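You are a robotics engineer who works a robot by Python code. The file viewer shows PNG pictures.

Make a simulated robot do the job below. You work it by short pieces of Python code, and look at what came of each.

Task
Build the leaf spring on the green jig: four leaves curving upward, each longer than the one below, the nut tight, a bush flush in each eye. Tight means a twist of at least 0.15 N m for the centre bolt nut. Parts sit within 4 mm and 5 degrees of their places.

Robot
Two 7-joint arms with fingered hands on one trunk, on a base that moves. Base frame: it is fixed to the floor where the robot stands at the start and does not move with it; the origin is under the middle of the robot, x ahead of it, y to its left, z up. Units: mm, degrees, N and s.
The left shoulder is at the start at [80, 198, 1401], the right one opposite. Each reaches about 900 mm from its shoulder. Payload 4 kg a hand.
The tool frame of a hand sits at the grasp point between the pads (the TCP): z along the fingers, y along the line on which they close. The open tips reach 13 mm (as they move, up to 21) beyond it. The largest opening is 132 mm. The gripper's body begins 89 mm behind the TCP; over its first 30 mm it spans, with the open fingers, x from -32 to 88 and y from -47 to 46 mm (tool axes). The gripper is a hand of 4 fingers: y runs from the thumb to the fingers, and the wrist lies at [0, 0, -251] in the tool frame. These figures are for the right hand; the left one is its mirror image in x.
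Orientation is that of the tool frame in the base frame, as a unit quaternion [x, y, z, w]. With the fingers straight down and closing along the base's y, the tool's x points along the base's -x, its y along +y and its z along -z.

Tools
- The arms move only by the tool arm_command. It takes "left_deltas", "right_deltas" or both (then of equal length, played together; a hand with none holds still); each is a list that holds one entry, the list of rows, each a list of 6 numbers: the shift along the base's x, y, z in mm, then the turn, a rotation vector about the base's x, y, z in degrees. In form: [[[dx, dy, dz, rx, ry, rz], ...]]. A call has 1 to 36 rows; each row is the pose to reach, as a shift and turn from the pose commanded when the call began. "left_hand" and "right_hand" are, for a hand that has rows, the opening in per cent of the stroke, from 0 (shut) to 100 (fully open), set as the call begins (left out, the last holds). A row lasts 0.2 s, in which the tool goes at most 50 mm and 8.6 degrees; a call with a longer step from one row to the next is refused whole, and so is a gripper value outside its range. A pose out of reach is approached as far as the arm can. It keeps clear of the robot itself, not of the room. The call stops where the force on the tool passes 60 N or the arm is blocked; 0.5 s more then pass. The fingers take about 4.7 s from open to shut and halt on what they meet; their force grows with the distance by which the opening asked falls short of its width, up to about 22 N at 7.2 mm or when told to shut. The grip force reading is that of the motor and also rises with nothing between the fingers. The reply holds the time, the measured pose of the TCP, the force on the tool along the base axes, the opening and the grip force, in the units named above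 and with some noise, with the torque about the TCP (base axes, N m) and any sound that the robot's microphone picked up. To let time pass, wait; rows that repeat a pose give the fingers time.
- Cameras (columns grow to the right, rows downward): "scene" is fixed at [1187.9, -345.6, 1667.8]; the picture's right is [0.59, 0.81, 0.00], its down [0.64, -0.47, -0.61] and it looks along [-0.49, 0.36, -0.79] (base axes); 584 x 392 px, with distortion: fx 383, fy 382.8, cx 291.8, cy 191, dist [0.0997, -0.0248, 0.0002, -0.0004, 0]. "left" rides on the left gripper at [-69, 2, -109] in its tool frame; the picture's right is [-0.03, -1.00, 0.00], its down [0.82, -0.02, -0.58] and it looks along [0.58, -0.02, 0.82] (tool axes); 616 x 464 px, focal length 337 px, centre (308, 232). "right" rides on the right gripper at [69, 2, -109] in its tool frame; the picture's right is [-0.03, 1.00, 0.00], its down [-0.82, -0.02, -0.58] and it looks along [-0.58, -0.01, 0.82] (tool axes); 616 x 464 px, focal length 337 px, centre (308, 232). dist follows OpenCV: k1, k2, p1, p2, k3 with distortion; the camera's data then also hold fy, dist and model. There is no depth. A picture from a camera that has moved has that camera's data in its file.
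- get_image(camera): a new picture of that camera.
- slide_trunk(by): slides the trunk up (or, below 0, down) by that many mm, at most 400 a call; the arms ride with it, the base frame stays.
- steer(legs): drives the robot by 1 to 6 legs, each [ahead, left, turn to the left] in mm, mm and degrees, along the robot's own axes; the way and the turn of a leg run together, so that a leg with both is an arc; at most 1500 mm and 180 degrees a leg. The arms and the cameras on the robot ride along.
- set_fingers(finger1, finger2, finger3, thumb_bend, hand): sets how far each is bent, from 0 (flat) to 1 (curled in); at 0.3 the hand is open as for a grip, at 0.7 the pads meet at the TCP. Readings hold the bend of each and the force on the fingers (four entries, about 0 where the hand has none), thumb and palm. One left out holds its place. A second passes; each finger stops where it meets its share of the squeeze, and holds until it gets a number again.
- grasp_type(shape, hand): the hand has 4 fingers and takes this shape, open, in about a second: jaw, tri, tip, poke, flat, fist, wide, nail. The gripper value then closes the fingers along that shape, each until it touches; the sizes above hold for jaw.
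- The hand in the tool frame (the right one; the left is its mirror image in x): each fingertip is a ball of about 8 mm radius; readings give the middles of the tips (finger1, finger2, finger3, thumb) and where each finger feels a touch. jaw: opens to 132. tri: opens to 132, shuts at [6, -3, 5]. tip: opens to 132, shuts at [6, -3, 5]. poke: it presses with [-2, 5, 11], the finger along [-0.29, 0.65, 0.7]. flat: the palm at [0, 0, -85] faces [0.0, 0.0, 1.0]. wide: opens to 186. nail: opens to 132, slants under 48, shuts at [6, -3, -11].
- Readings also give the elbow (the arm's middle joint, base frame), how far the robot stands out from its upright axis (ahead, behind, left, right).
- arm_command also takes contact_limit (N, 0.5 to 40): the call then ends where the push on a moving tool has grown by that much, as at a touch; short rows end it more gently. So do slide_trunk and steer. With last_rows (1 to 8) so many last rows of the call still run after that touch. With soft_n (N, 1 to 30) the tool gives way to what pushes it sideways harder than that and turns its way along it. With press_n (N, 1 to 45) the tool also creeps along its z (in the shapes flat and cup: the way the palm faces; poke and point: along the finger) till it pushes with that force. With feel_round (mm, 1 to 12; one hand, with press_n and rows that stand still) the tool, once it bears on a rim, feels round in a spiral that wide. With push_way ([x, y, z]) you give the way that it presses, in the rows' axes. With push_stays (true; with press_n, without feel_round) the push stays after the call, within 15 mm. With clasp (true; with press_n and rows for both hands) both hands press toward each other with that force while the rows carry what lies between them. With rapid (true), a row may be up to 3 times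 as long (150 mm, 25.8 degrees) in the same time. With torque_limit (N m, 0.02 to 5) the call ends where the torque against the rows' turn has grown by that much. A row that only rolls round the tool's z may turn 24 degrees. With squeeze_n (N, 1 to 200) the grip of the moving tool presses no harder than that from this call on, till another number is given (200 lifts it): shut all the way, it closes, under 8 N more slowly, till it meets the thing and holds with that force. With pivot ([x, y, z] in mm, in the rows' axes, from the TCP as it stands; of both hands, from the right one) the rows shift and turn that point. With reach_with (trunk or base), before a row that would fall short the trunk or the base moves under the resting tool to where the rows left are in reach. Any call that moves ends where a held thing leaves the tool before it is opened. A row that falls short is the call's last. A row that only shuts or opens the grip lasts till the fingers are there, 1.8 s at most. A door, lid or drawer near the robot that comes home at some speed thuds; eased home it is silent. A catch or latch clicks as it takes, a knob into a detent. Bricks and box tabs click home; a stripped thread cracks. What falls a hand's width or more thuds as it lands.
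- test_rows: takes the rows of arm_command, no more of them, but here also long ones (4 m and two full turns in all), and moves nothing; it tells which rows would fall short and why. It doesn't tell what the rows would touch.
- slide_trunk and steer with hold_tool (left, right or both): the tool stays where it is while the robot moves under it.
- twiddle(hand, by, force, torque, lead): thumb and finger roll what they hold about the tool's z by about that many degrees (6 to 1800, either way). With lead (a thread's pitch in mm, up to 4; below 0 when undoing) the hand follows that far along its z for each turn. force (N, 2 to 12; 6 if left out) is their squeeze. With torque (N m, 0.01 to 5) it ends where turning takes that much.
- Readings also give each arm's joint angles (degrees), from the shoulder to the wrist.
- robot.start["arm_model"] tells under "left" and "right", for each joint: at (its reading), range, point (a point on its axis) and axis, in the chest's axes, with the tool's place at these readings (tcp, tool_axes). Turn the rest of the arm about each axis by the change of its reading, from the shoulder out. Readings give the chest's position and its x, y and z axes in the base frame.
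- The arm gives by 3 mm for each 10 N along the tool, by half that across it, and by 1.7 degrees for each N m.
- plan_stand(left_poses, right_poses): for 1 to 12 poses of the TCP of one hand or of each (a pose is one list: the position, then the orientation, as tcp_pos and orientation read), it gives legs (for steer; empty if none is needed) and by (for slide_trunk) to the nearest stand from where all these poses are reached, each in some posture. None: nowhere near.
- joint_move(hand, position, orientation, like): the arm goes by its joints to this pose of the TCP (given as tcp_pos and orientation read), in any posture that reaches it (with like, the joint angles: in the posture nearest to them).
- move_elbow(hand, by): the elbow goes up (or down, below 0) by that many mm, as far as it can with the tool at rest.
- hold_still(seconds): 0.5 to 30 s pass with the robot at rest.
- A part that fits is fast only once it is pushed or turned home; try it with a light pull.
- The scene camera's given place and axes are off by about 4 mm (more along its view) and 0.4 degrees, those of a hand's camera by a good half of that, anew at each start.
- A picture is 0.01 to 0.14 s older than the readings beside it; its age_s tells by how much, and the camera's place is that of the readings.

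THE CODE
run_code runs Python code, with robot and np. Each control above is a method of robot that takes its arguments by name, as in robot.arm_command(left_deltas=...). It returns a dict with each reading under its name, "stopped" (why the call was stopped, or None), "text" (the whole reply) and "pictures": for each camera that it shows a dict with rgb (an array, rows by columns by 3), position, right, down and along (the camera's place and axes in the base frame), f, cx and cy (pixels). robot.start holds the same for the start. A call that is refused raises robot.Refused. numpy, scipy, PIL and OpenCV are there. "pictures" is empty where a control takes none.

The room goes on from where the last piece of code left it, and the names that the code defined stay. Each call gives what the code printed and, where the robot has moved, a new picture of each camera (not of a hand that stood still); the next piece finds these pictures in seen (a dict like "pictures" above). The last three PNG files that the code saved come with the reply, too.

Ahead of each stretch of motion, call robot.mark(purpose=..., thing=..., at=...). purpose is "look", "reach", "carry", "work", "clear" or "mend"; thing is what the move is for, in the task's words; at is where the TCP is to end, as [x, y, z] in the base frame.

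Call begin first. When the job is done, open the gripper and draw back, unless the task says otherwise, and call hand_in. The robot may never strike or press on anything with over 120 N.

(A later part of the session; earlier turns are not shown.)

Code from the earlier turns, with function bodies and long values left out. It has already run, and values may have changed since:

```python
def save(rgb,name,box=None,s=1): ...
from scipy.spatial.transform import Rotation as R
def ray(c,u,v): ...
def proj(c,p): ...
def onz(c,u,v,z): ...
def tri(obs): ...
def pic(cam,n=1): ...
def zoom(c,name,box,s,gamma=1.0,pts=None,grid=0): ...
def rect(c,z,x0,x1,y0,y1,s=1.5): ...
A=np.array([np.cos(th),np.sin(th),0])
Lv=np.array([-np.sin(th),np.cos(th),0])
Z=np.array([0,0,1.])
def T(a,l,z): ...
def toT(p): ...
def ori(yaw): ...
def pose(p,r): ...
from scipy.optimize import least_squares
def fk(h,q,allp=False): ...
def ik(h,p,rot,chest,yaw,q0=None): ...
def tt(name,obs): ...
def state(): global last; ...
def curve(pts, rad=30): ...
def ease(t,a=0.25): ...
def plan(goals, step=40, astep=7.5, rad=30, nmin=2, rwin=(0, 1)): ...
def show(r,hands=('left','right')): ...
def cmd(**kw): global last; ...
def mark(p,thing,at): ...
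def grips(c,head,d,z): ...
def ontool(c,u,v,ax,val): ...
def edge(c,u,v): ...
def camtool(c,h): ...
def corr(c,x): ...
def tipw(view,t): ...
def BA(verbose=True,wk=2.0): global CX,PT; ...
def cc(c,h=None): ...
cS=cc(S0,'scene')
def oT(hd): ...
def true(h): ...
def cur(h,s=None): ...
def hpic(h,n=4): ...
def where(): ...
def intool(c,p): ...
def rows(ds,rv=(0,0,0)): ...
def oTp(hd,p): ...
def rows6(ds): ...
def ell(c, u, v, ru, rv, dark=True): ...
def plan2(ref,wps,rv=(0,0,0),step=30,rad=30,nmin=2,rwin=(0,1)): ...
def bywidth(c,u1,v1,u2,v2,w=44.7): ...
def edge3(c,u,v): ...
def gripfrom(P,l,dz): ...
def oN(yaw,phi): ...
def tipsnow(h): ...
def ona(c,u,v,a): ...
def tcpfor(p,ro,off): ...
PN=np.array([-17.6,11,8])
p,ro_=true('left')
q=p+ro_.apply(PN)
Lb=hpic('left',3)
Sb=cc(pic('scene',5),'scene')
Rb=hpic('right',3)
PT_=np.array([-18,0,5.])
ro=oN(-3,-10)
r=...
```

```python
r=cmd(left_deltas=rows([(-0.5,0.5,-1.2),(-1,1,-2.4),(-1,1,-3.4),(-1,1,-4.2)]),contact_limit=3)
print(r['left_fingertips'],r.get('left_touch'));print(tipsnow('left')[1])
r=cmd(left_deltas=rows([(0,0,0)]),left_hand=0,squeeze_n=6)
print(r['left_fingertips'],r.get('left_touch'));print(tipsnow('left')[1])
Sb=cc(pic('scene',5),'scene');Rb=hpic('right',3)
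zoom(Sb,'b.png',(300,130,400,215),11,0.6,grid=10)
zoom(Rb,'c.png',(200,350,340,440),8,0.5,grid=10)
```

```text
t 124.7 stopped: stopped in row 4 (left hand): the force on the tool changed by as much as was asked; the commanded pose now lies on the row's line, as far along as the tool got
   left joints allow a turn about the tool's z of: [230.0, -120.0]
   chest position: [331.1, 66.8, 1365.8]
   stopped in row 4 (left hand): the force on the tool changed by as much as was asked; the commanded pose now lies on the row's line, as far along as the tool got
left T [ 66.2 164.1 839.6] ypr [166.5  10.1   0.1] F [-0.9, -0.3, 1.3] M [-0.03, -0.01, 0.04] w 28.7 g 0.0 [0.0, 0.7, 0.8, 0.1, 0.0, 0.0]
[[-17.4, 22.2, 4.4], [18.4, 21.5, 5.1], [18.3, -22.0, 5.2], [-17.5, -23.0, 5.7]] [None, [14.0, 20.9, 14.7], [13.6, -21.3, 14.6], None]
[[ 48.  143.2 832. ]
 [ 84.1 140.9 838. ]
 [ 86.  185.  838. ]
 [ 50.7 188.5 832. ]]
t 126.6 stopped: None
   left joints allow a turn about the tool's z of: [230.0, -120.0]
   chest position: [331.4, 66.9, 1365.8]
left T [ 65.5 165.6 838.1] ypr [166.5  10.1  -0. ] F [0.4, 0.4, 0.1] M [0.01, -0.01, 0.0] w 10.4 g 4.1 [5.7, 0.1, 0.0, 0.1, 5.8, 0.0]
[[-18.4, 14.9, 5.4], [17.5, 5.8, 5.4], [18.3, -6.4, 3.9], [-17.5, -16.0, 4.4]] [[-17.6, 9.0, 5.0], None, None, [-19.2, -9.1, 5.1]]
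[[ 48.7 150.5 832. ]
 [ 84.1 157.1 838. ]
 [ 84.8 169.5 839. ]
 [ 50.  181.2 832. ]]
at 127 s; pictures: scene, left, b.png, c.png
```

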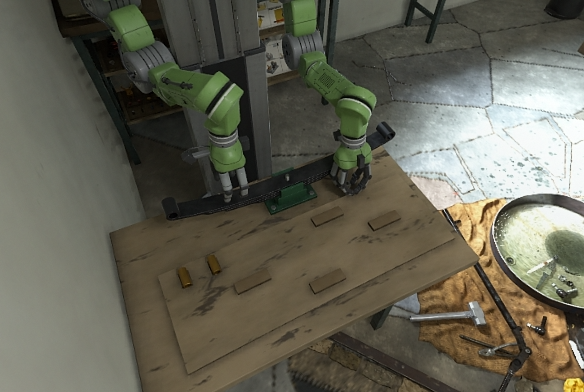

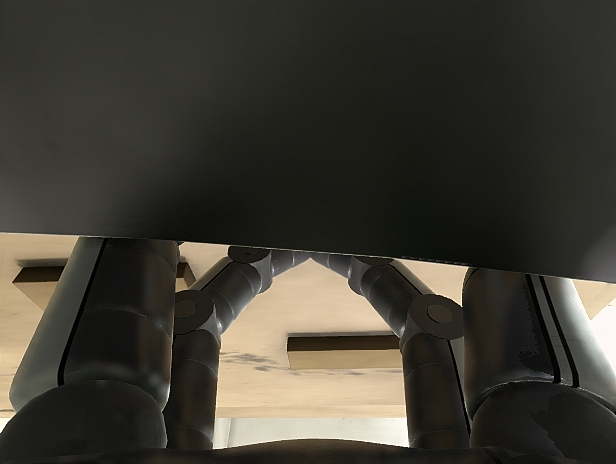

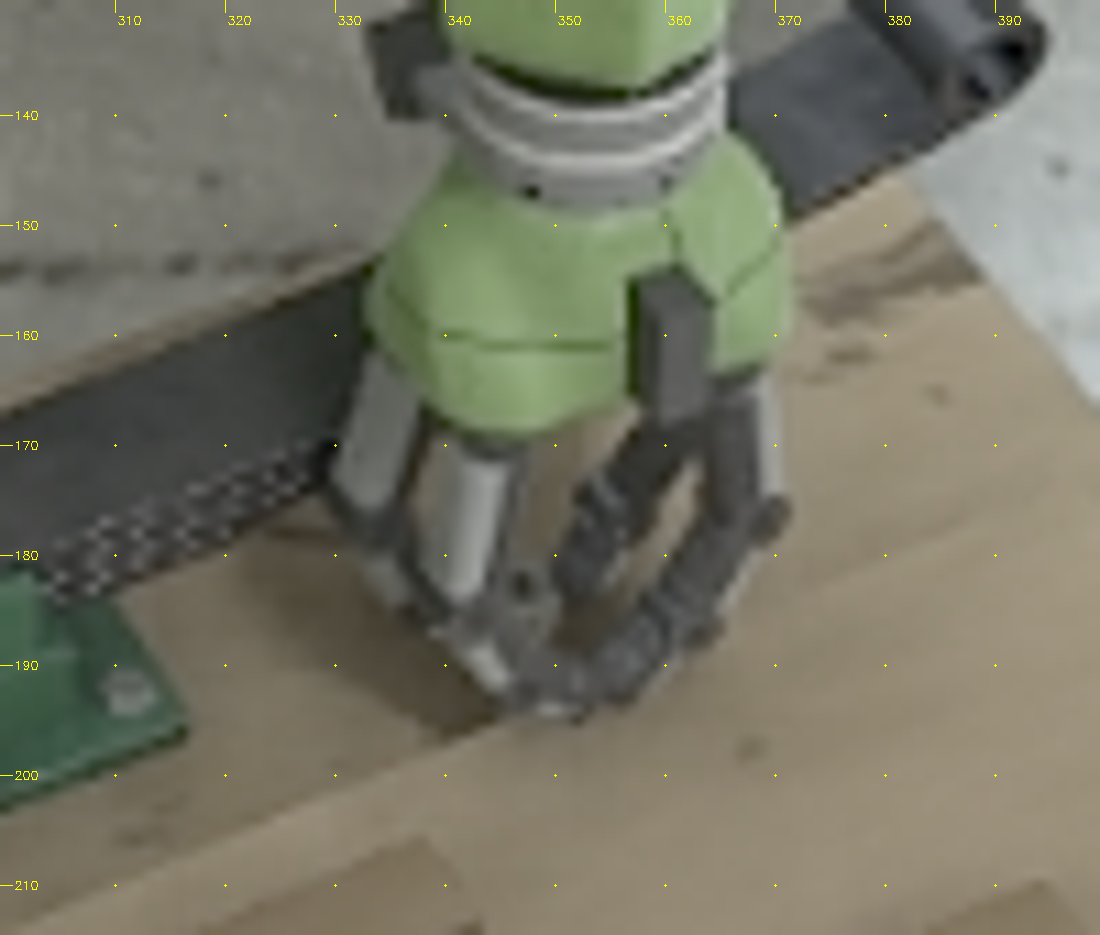

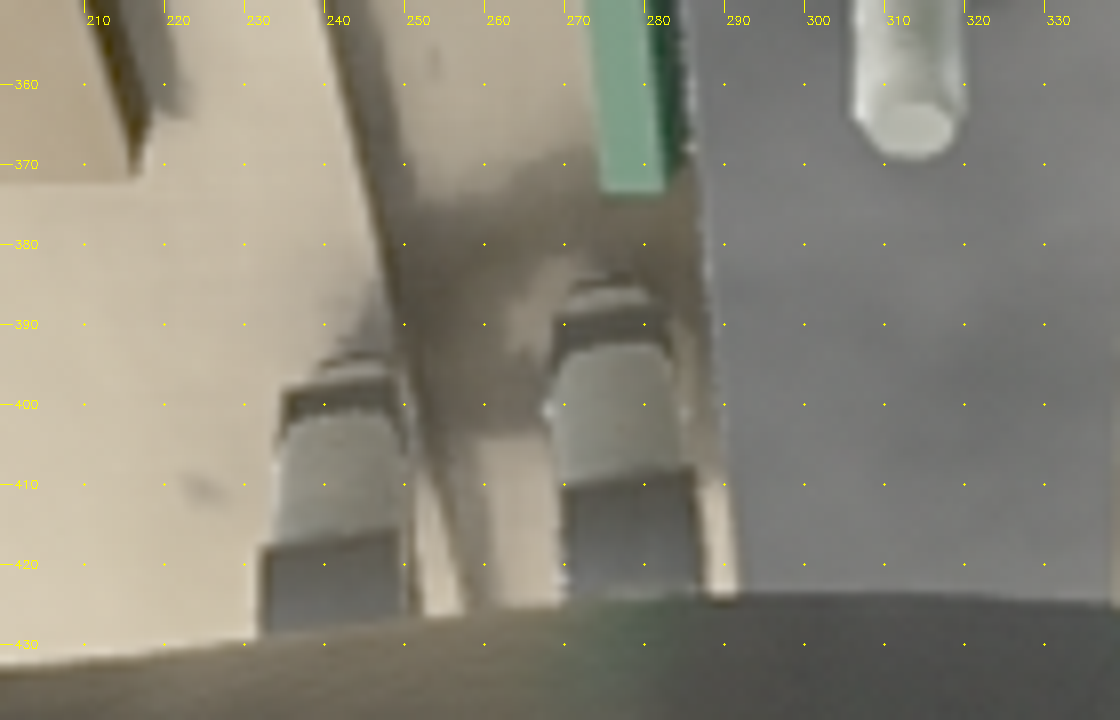

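```python
ro=oN(-3,0)
mark('carry','nut',tcpfor(T(100,166,838),ro,PT_))
p,ro_=true('left');q=p+ro_.apply(PT_)
r=cmd(**plan({'left':([p+[0,0,16]+2*A,tcpfor(T(100,166,846),ro,PT_)],ro)},step=8,rad=8,rwin=(0.2,1)))
print(r['left_fingertips'],r.get('left_touch'));where()
Lb=hpic('left',3)
zoom(Lb,'a.png',(220,90,400,230),7,0.5,grid=10)
```

```text
t 129.6 stopped: None
   left joints allow a turn about the tool's z of: [220.0, -130.0]
   chest position: [332.8, 66.6, 1365.9]
left T [116.5 163.  850.9] ypr [166.3  -0.   -0.2] F [-0.4, 0.4, -0.6] M [0.01, -0.01, 0.0] w 10.2 g 2.6 [3.4, 0.1, 0.0, 0.0, 3.3, 0.0]
[[-18.4, 14.9, 5.4], [17.5, 5.8, 5.4], [17.9, -6.9, 4.2], [-17.5, -16.0, 4.4]] [[-18.6, 9.4, 5.2], None, None, [-19.5, -9.5, 4.6]]
left cam T [117.55, 163.91, 852.16] [87.05, -0.04, -0.2]
right cam T [3.39, -150.45, 947.54] [0.28, 3.19, -0.25]
at 130 s; pictures: scene, left, a.png
```

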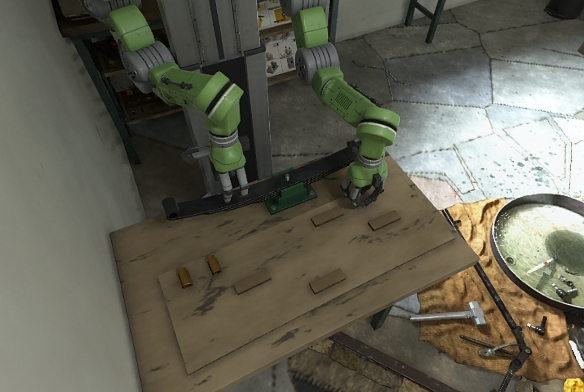

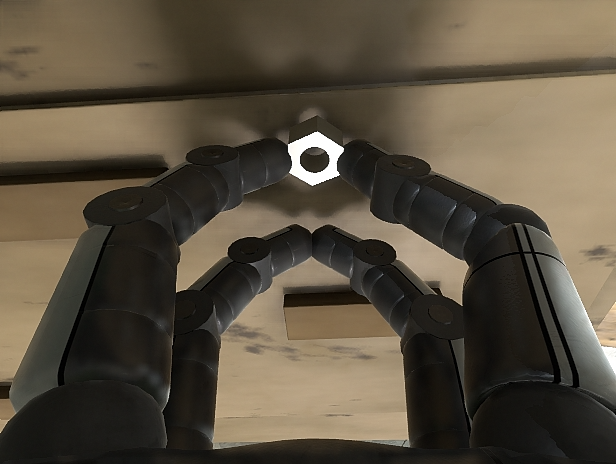

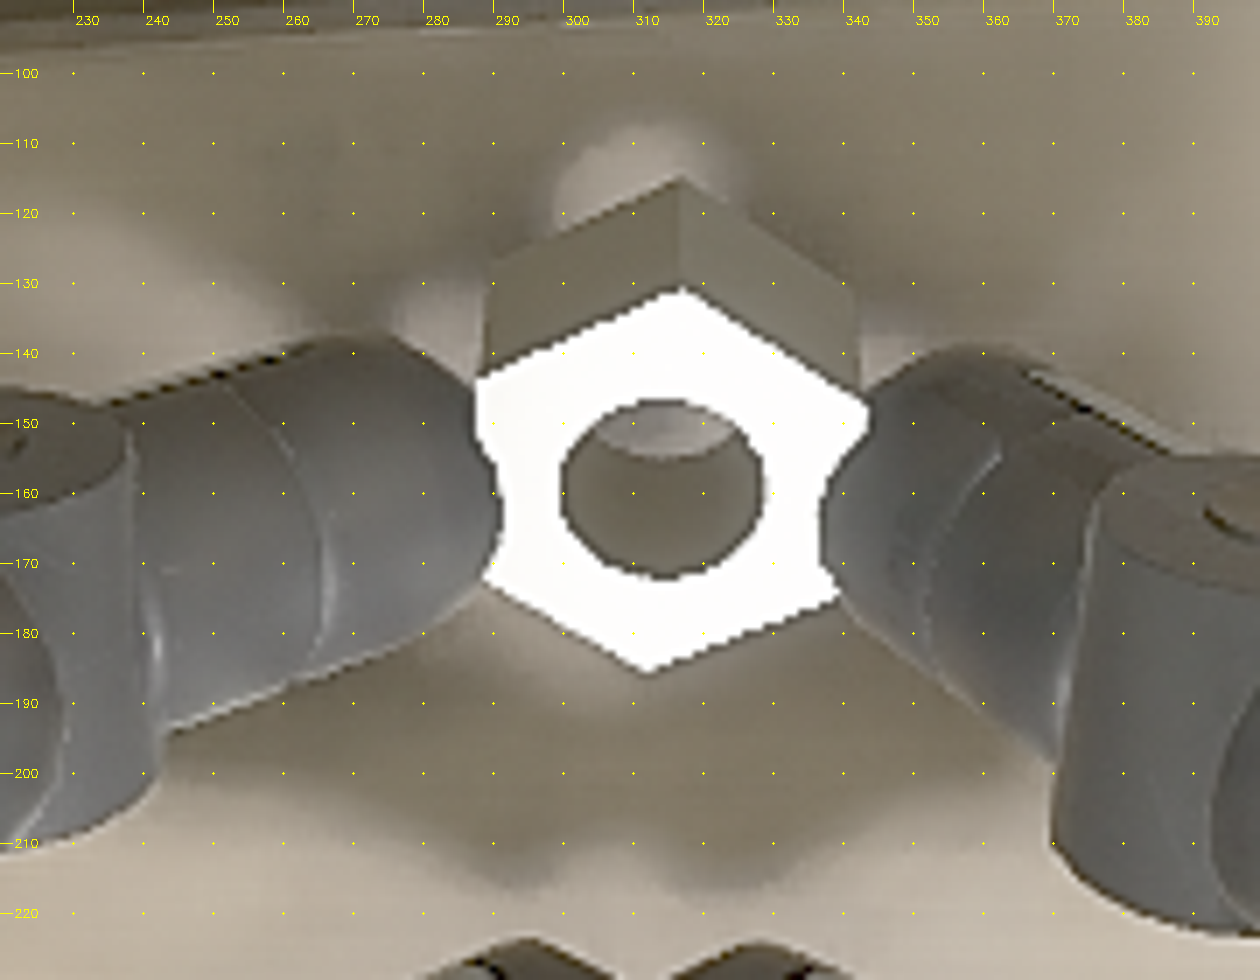

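```python
def fitnut(c,obs,x0):
    # obs: (k,level,u,v): vertex k (angle 60k from tool -x), level 0 top / 1 bottom
    def pts(x):
        Rn=R.from_rotvec(x[3:6],degrees=True)
        return np.array([c['tcp']+c['rot'].apply(x[:3]+Rn.apply([-10.97*np.cos(k*np.pi/3),10.97*np.sin(k*np.pi/3),lv*x[6]])) for k,lv,u,v in obs])
    f=lambda x:np.r_[(proj(c,pts(x))-np.array([o[2:] for o in obs])).ravel(),(x[6]-11.8)*3]
    s=least_squares(f,x0);print(s.x,np.abs(s.fun).max());return s.x
x=fitnut(Lb,[(0,0,317.2,130.6),(1,0,287.5,144),(2,0,288.4,172.3),(3,0,312,185.8),(4,0,339.7,174.8),(5,0,343.8,147),(0,1,317,114.7),(1,1,289.3,127.2),(5,1,341.5,130)],[-18,0,3,0,0,0,11.8])
```

```text
[-20.1  -0.1   2.5   0.   -8.8   2.1  11.9] 1.168726621646556
at 130 s; pictures: none, as the robot has not moved
```

```python
r=cmd(left_deltas=rows([(0,0,-3),(0,0,-6),(0,0,-8),(0,0,-9),(0,0,-10),(0,0,-10.7)]),contact_limit=3)
print(r['left_fingertips'],r.get('left_touch'))
Lb=hpic('left',2);zoom(Lb,'a.png',(220,90,400,230),6,0.5,grid=10)
r=cmd(left_deltas=rows([(0,0,0),(0,0,0),(-1,0,0),(-2,0.1,0)]),left_hand=18)
print(r['left_fingertips'],r.get('left_touch'));where()
Lb=hpic('left',3);zoom(Lb,'b.png',(220,90,400,230),7,0.5,grid=10)
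```

```text
t 131.3 stopped: stopped in row 6 (left hand): the force on the tool changed by as much as was asked; the commanded pose now lies on the row's line, as far along as the tool got
   left joints allow a turn about the tool's z of: [220.0, -130.0]
   chest position: [332.6, 66.7, 1365.9]
   stopped in row 6 (left hand): the force on the tool changed by as much as was asked; the commanded pose now lies on the row's line, as far along as the tool got
left T [117.8 163.7 844.4] ypr [166.3  -0.   -0.2] F [0.2, -0.2, 1.1] M [-0.01, 0.02, 0.02] w 10.6 g 3.4 [3.8, 0.0, 0.1, 0.0, 3.7, 0.0]
[[-18.4, 14.9, 5.4], [17.5, 5.8, 5.4], [17.9, -6.9, 4.2], [-17.5, -16.0, 4.4]] [[-18.1, 9.5, 5.3], None, None, [-19.1, -9.7, 5.0]]
t 133.3 stopped: None
   left joints allow a turn about the tool's z of: [220.0, -130.0]
   chest position: [332.5, 66.7, 1365.9]
left T [114.  162.3 842.9] ypr [166.3   0.1  -0.2] F [-0.2, -0.7, -0.9] M [-0.02, 0.01, 0.0] w 24.1 g 0.0 [0.0, 0.0, 0.1, 0.0, 0.0, 0.0]
[[-18.2, 20.0, 4.9], [18.3, 19.8, 4.8], [18.4, -20.4, 5.1], [-17.5, -19.8, 5.8]] None
left cam T [114.73, 164.66, 843.01] [87.01, -0.0, -0.21]
right cam T [3.2, -150.38, 947.64] [0.28, 3.19, -0.26]
at 133 s; pictures: scene, left, a.png, b.png
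```

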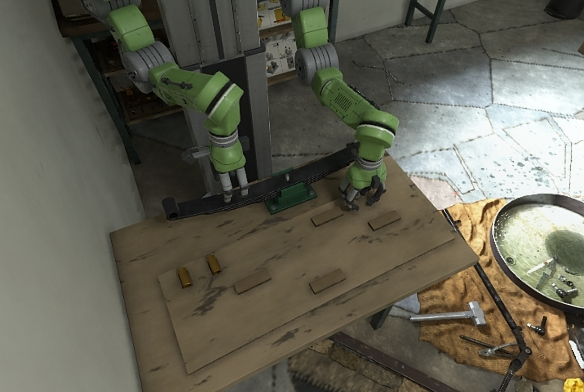

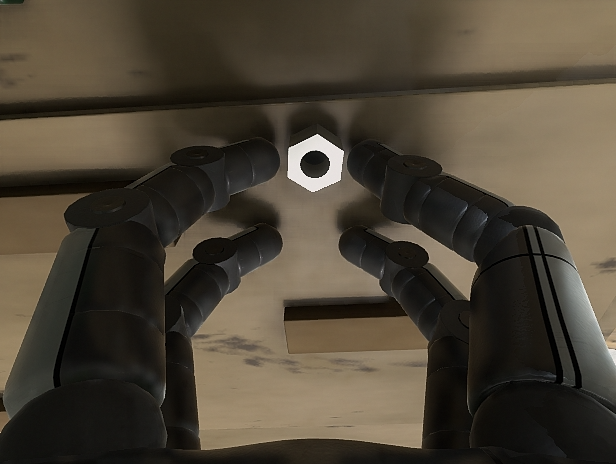

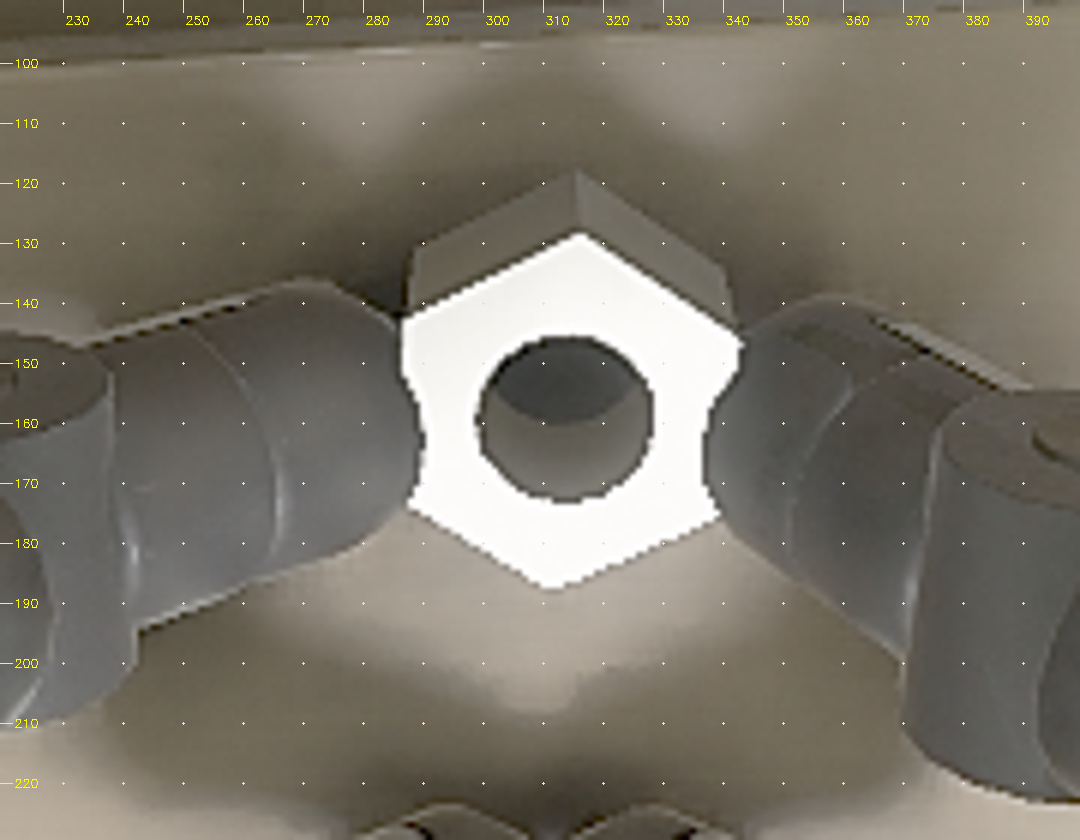

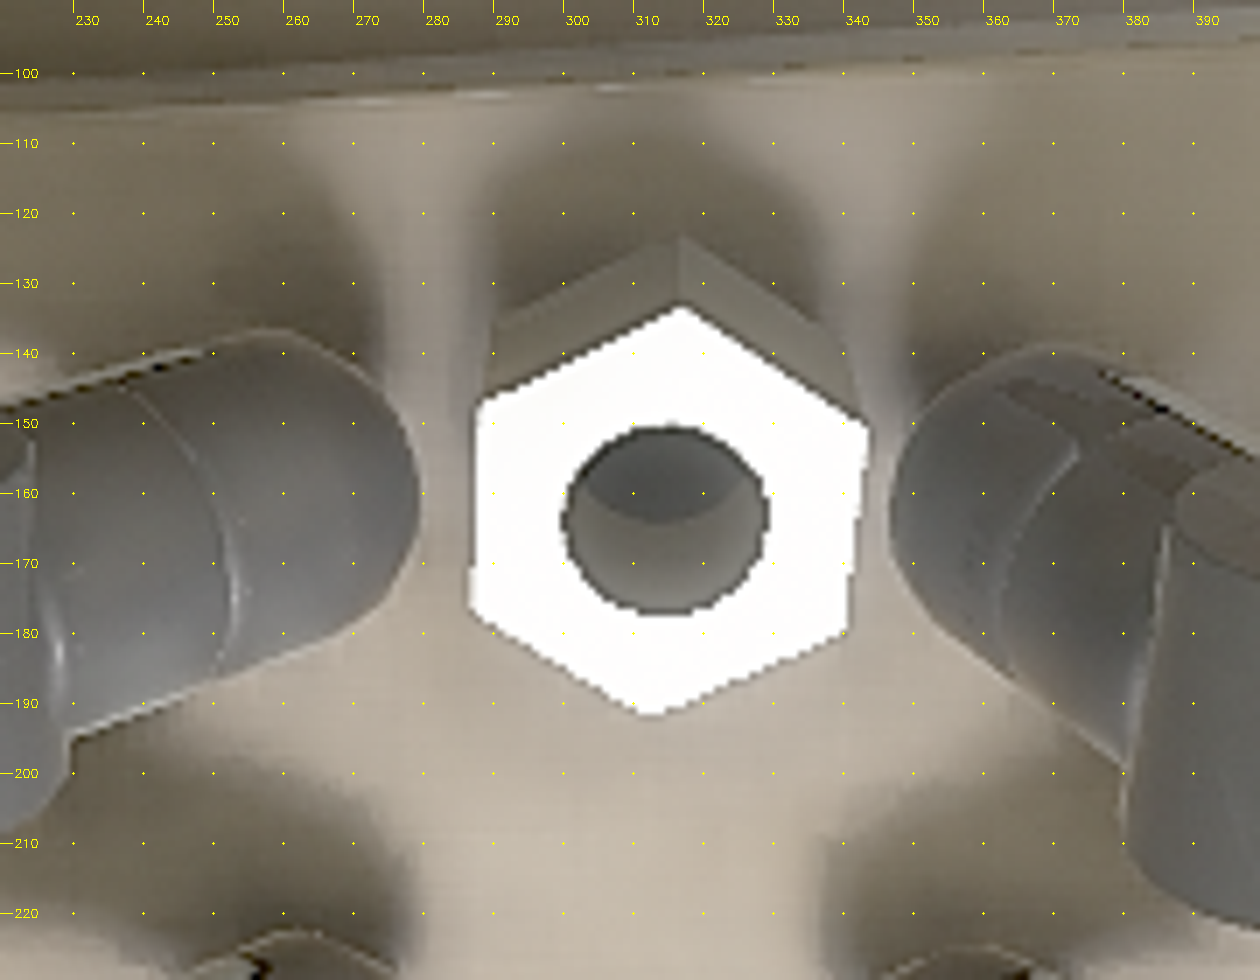

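```python
x=fitnut(Lb,[(0,0,317,133.2),(1,0,288,147.5),(2,0,286.6,177),(3,0,312.5,192),(4,0,340.6,179.5),(5,0,343.8,150.7),(0,1,316.7,123)],[-18,0,3,0,0,0,11.8])
r=cmd(left_deltas=rows([(0,0.5,-0.7)]),left_hand=0,squeeze_n=10)
print(r['left_fingertips'],r.get('left_touch'))
if r['left_finger forces'][0]>2:
    ro=oN(60,0);BOLT=T(2.8,3.3,904)
    xd=ro.apply([1,0,0])
    mark('carry','nut',tcpfor(BOLT+8*Z,ro,PT_))
    p,ro_=true('left')
    kw=plan({'left':([np.r_[p[:2],945],tcpfor(BOLT+40*xd+34*Z,ro,PT_),tcpfor(BOLT+12*xd+20*Z,ro,PT_)],ro)},step=26,rad=35,rwin=(0.25,1))
    t=robot.test_rows(**kw)['text'];print(t[:100])
    if 'every row' in t: r=cmd(**kw)
    print(r['left_fingertips'],r.get('left_touch'));where()
    Lb=hpic('left',4);Rb=hpic('right',4)
    zoom(Lb,'a.png',(230,60,400,210),7,0.6,grid=10)
    zoom(Rb,'b.png',(250,330,370,430),10,0.6,grid=10)
```

```text
[-18.7  -0.2   2.1   0.6   1.    2.1  11.8] 0.6120713849488197
t 135.0 stopped: None
   left joints allow a turn about the tool's z of: [220.0, -130.0]
   chest position: [332.6, 66.7, 1365.9]
left T [113.5 162.8 841.9] ypr [166.3  -0.   -0.2] F [-0.1, -0.3, 0.0] M [-0.02, 0.03, -0.01] w 10.2 g 9.9 [8.1, 0.1, 0.0, 0.0, 8.1, 0.0]
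[[-17.7, 14.9, 5.0], [18.1, 5.0, 4.0], [17.9, -4.9, 3.9], [-17.6, -14.7, 5.0]] [[-17.7, 9.2, 4.9], None, None, [-19.3, -9.6, 5.2]]
every row is in reach
left fingertips at the last pose, as now bent (base frame): [[689.0, 21.0, 924
t 138.5 stopped: None
   left joints allow a turn about the tool's z of: [300.0, -60.0]
   chest position: [331.9, 66.2, 1365.4]
left T [ 17.2  28.5 930.4] ypr [-130.7    0.     0. ] F [0.1, -0.8, -0.8] M [0.01, -0.04, 0.0] w 10.1 g 10.3 [7.9, 0.1, 0.0, 0.0, 8.0, 0.1]
[[-17.7, 14.9, 5.0], [18.1, 5.0, 4.0], [17.9, -4.9, 3.9], [-17.6, -14.7, 5.0]] [[-18.4, 9.9, 6.0], None, None, [-18.8, -9.5, 4.8]]
left cam T [18.43, 29.58, 928.82] [-210.12, -0.07, 0.06]
right cam T [3.25, -150.66, 947.65] [0.28, 3.18, -0.26]
at 138 s; pictures: scene, left, a.png, b.png
```

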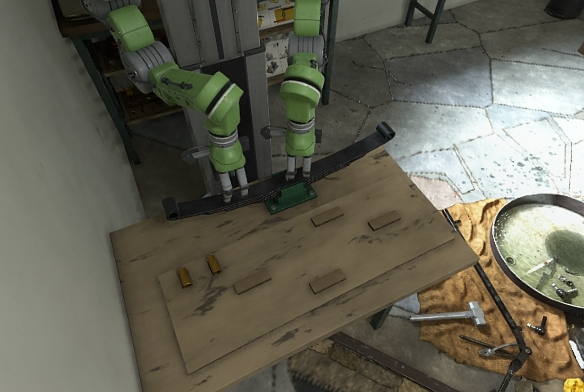

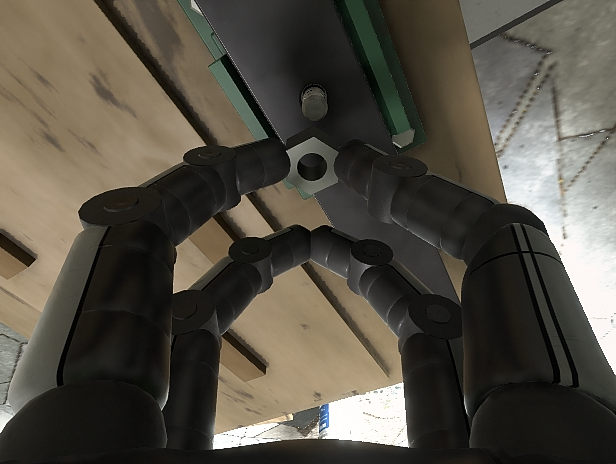

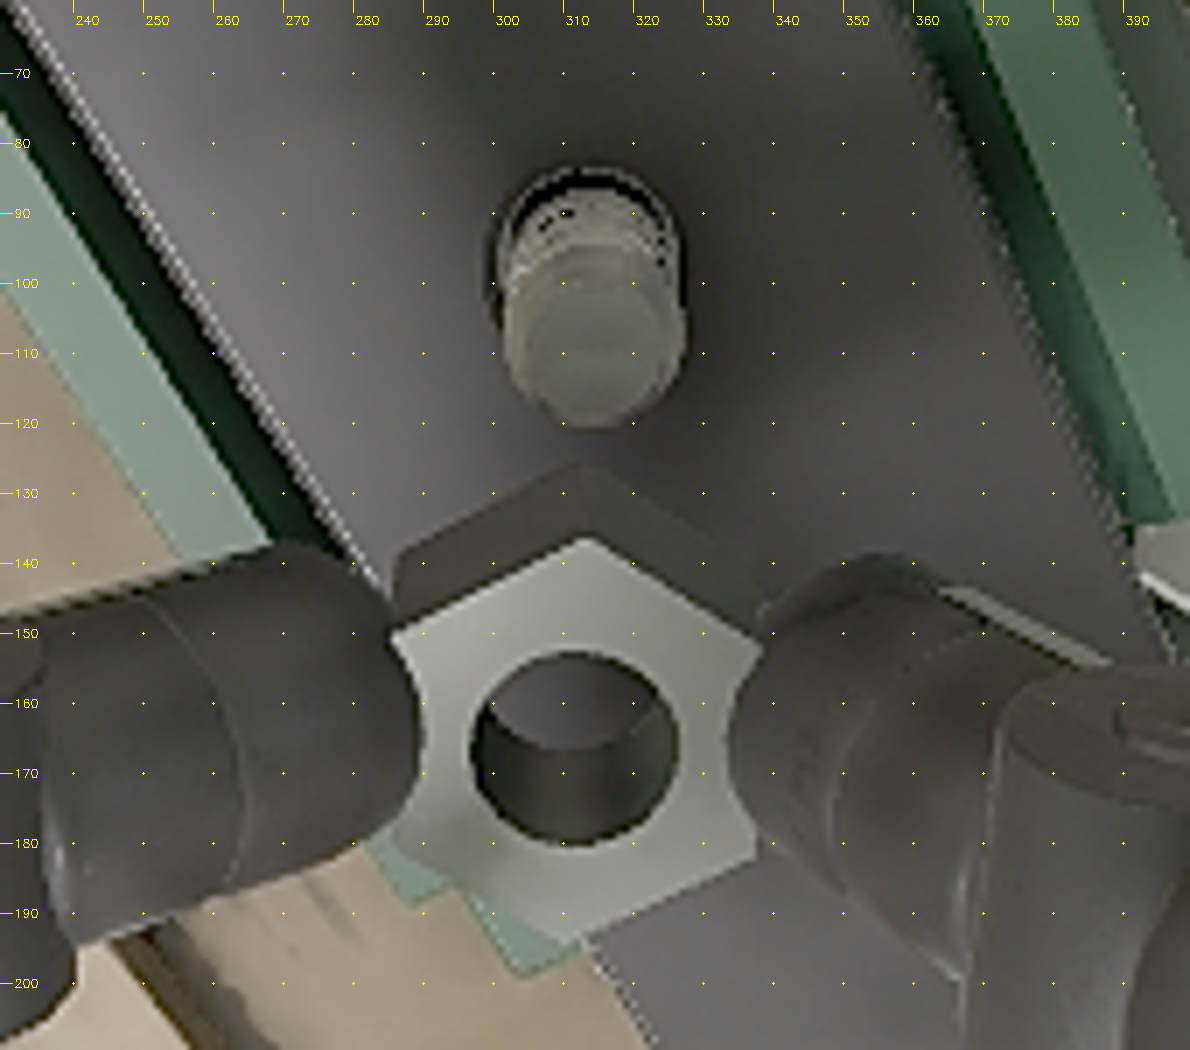

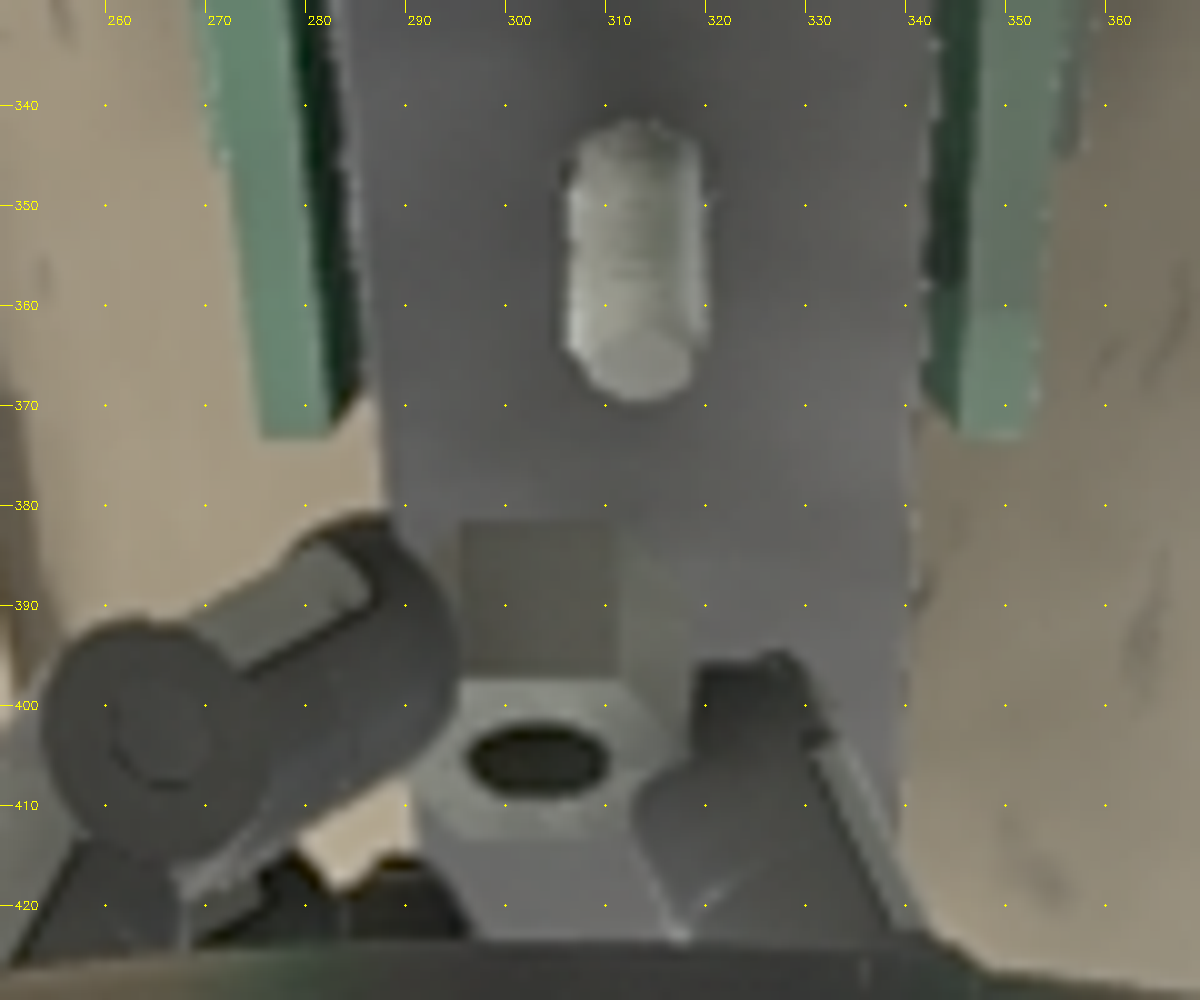

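```python
np.set_printoptions(precision=2)
bb=tt('bolt',[(Lb,314.4,110.3),(Rb,313.3,365.8)])
nn=tt('nut top',[(Lb,311.6,166.5),(Rb,303.3,405.5)])
x=fitnut(Lb,[(0,0,313.3,136.2),(1,0,285.3,150.5),(4,0,337.5,182),(3,0,310,194.5),(0,1,313,125.7),(1,1,286.5,138.7)],[-18,0,3,0,0,0,11.8])
print(toT(Lb['tcp']+Lb['rot'].apply(x[:3])))
d=bb-nn;d[2]+=11.85+2.0;print(d@A,d@Lv,d[2])
p,ro_=true('left')
r=cmd(**plan({'left':([p+d+[0,0,3],p+d],None)},step=5,rad=3))
Lb=hpic('left',4);Rb=hpic('right',4)
zoom(Lb,'a.png',(250,100,380,210),9,0.5,grid=10)
zoom(Rb,'b.png',(260,325,360,415),11,0.6,grid=10)
```

```text
bolt [669.87  21.55 903.82] T [  3.17   2.99 903.82] [0.2, 0.2]
nut top [678.84  30.42 927.84] T [ 10.34  13.37 927.84] [0.3, 0.3]
[-17.5    0.82   2.48  -0.17   0.79   1.58  11.8 ] 0.3529832771784527
[ 10.36  14.03 926.35]
-7.164495455930957 -10.3803609921727 -10.172527410976977
t 139.9 stopped: None
   left joints allow a turn about the tool's z of: [310.0, -60.0]
   chest position: [331.8, 66.1, 1365.4]
left T [ 10.84  19.65 918.7 ] ypr [-130.71    0.      0.  ] F [-0.3, 0.2, -0.8] M [-0.02, 0.0, 0.0] w 10.1 g 10.5 [7.9, 0.0, 0.1, 0.1, 8.0, 0.1]
at 140 s; pictures: scene, left, a.png, b.png
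```

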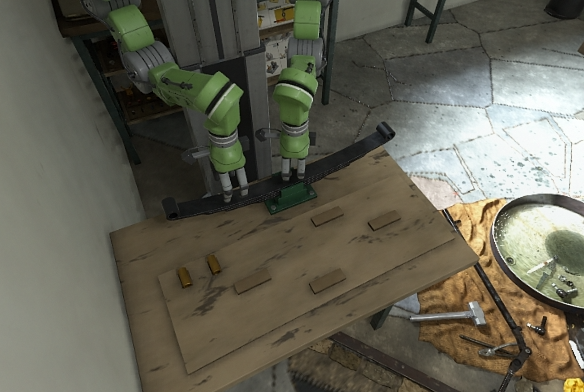

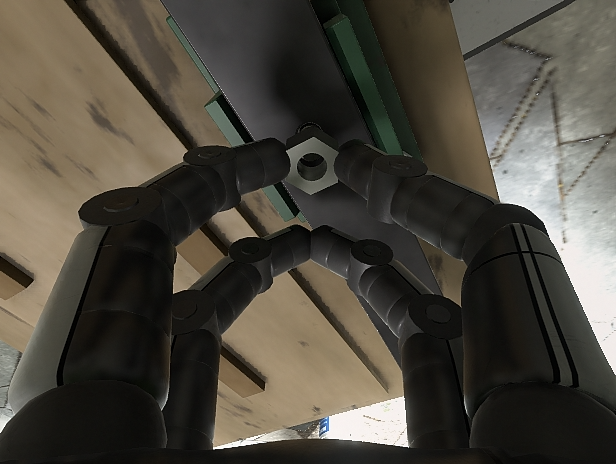

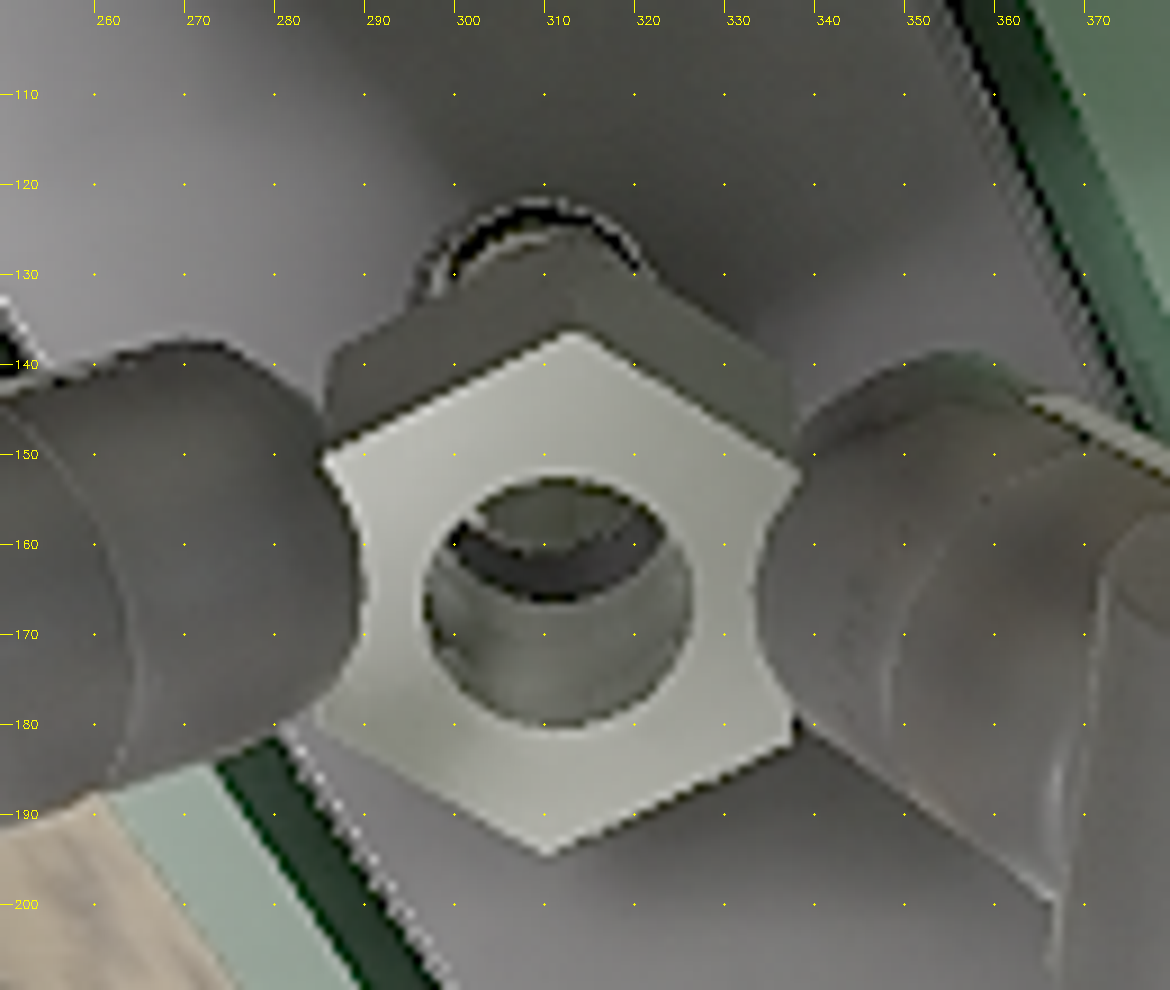

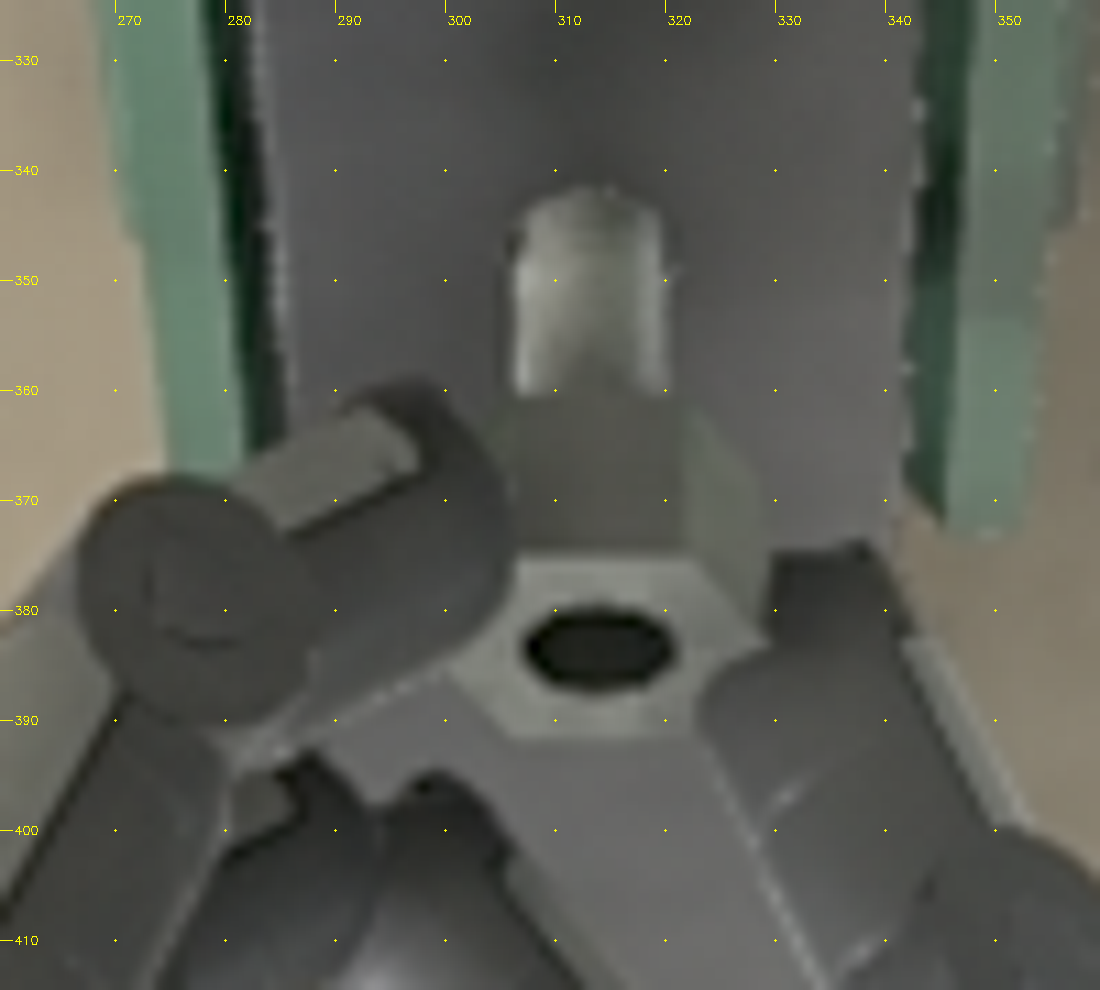

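```python
bb=tt('bolt',[(Lb,310.5,151.7),(Rb,313.3,365.8)])
nn=tt('nut top',[(Lb,311.6,166.5),(Rb,314.1,383.5)])
d=bb-nn;print(d@A,d@Lv,d[2])
da,dl=d@A,d@Lv
mark('work','nut',true('left')[0]-[0,0,17])
r=cmd(left_deltas=rows([(da,dl,-z) for z in (1,2,3,4,5,6,7)]),contact_limit=3)
print(r['left_fingertips'],r.get('left_touch'));where()
Lb=hpic('left',4);Rb=hpic('right',4)
zoom(Lb,'a.png',(250,100,380,210),9,0.5,grid=10)
zoom(Rb,'b.png',(260,325,360,415),11,0.6,grid=10)
```

```text
bolt [670.4   24.3  901.67] T [  3.18   5.79 901.67] [0.1, 0.1]
nut top [669.95  24.23 916.3 ] T [  2.75   5.64 916.3 ] [0.1, 0.1]
0.4281571287655855 0.1540042858578709 -14.631057040293172
t 141.8 stopped: None
   left joints allow a turn about the tool's z of: [310.0, -60.0]
   chest position: [331.7, 66.0, 1365.4]
left T [ 12.38  18.52 912.8 ] ypr [-130.71    0.      0.  ] F [0.2, -0.3, -0.1] M [-0.03, 0.01, 0.03] w 10.6 g 9.9 [7.9, 0.0, 0.0, 0.1, 8.1, 0.1]
[[-17.7, 14.9, 5.0], [18.1, 5.0, 4.0], [17.9, -4.9, 3.9], [-17.6, -14.7, 5.0]] [[-18.3, 10.1, 4.6], None, None, [-18.6, -9.0, 5.2]]
left cam T [11.46, 18.9, 912.52] [-210.08, -0.15, 0.0]
right cam T [3.17, -150.67, 947.65] [0.28, 3.18, -0.27]
at 142 s; pictures: scene, left, a.png, b.png
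```

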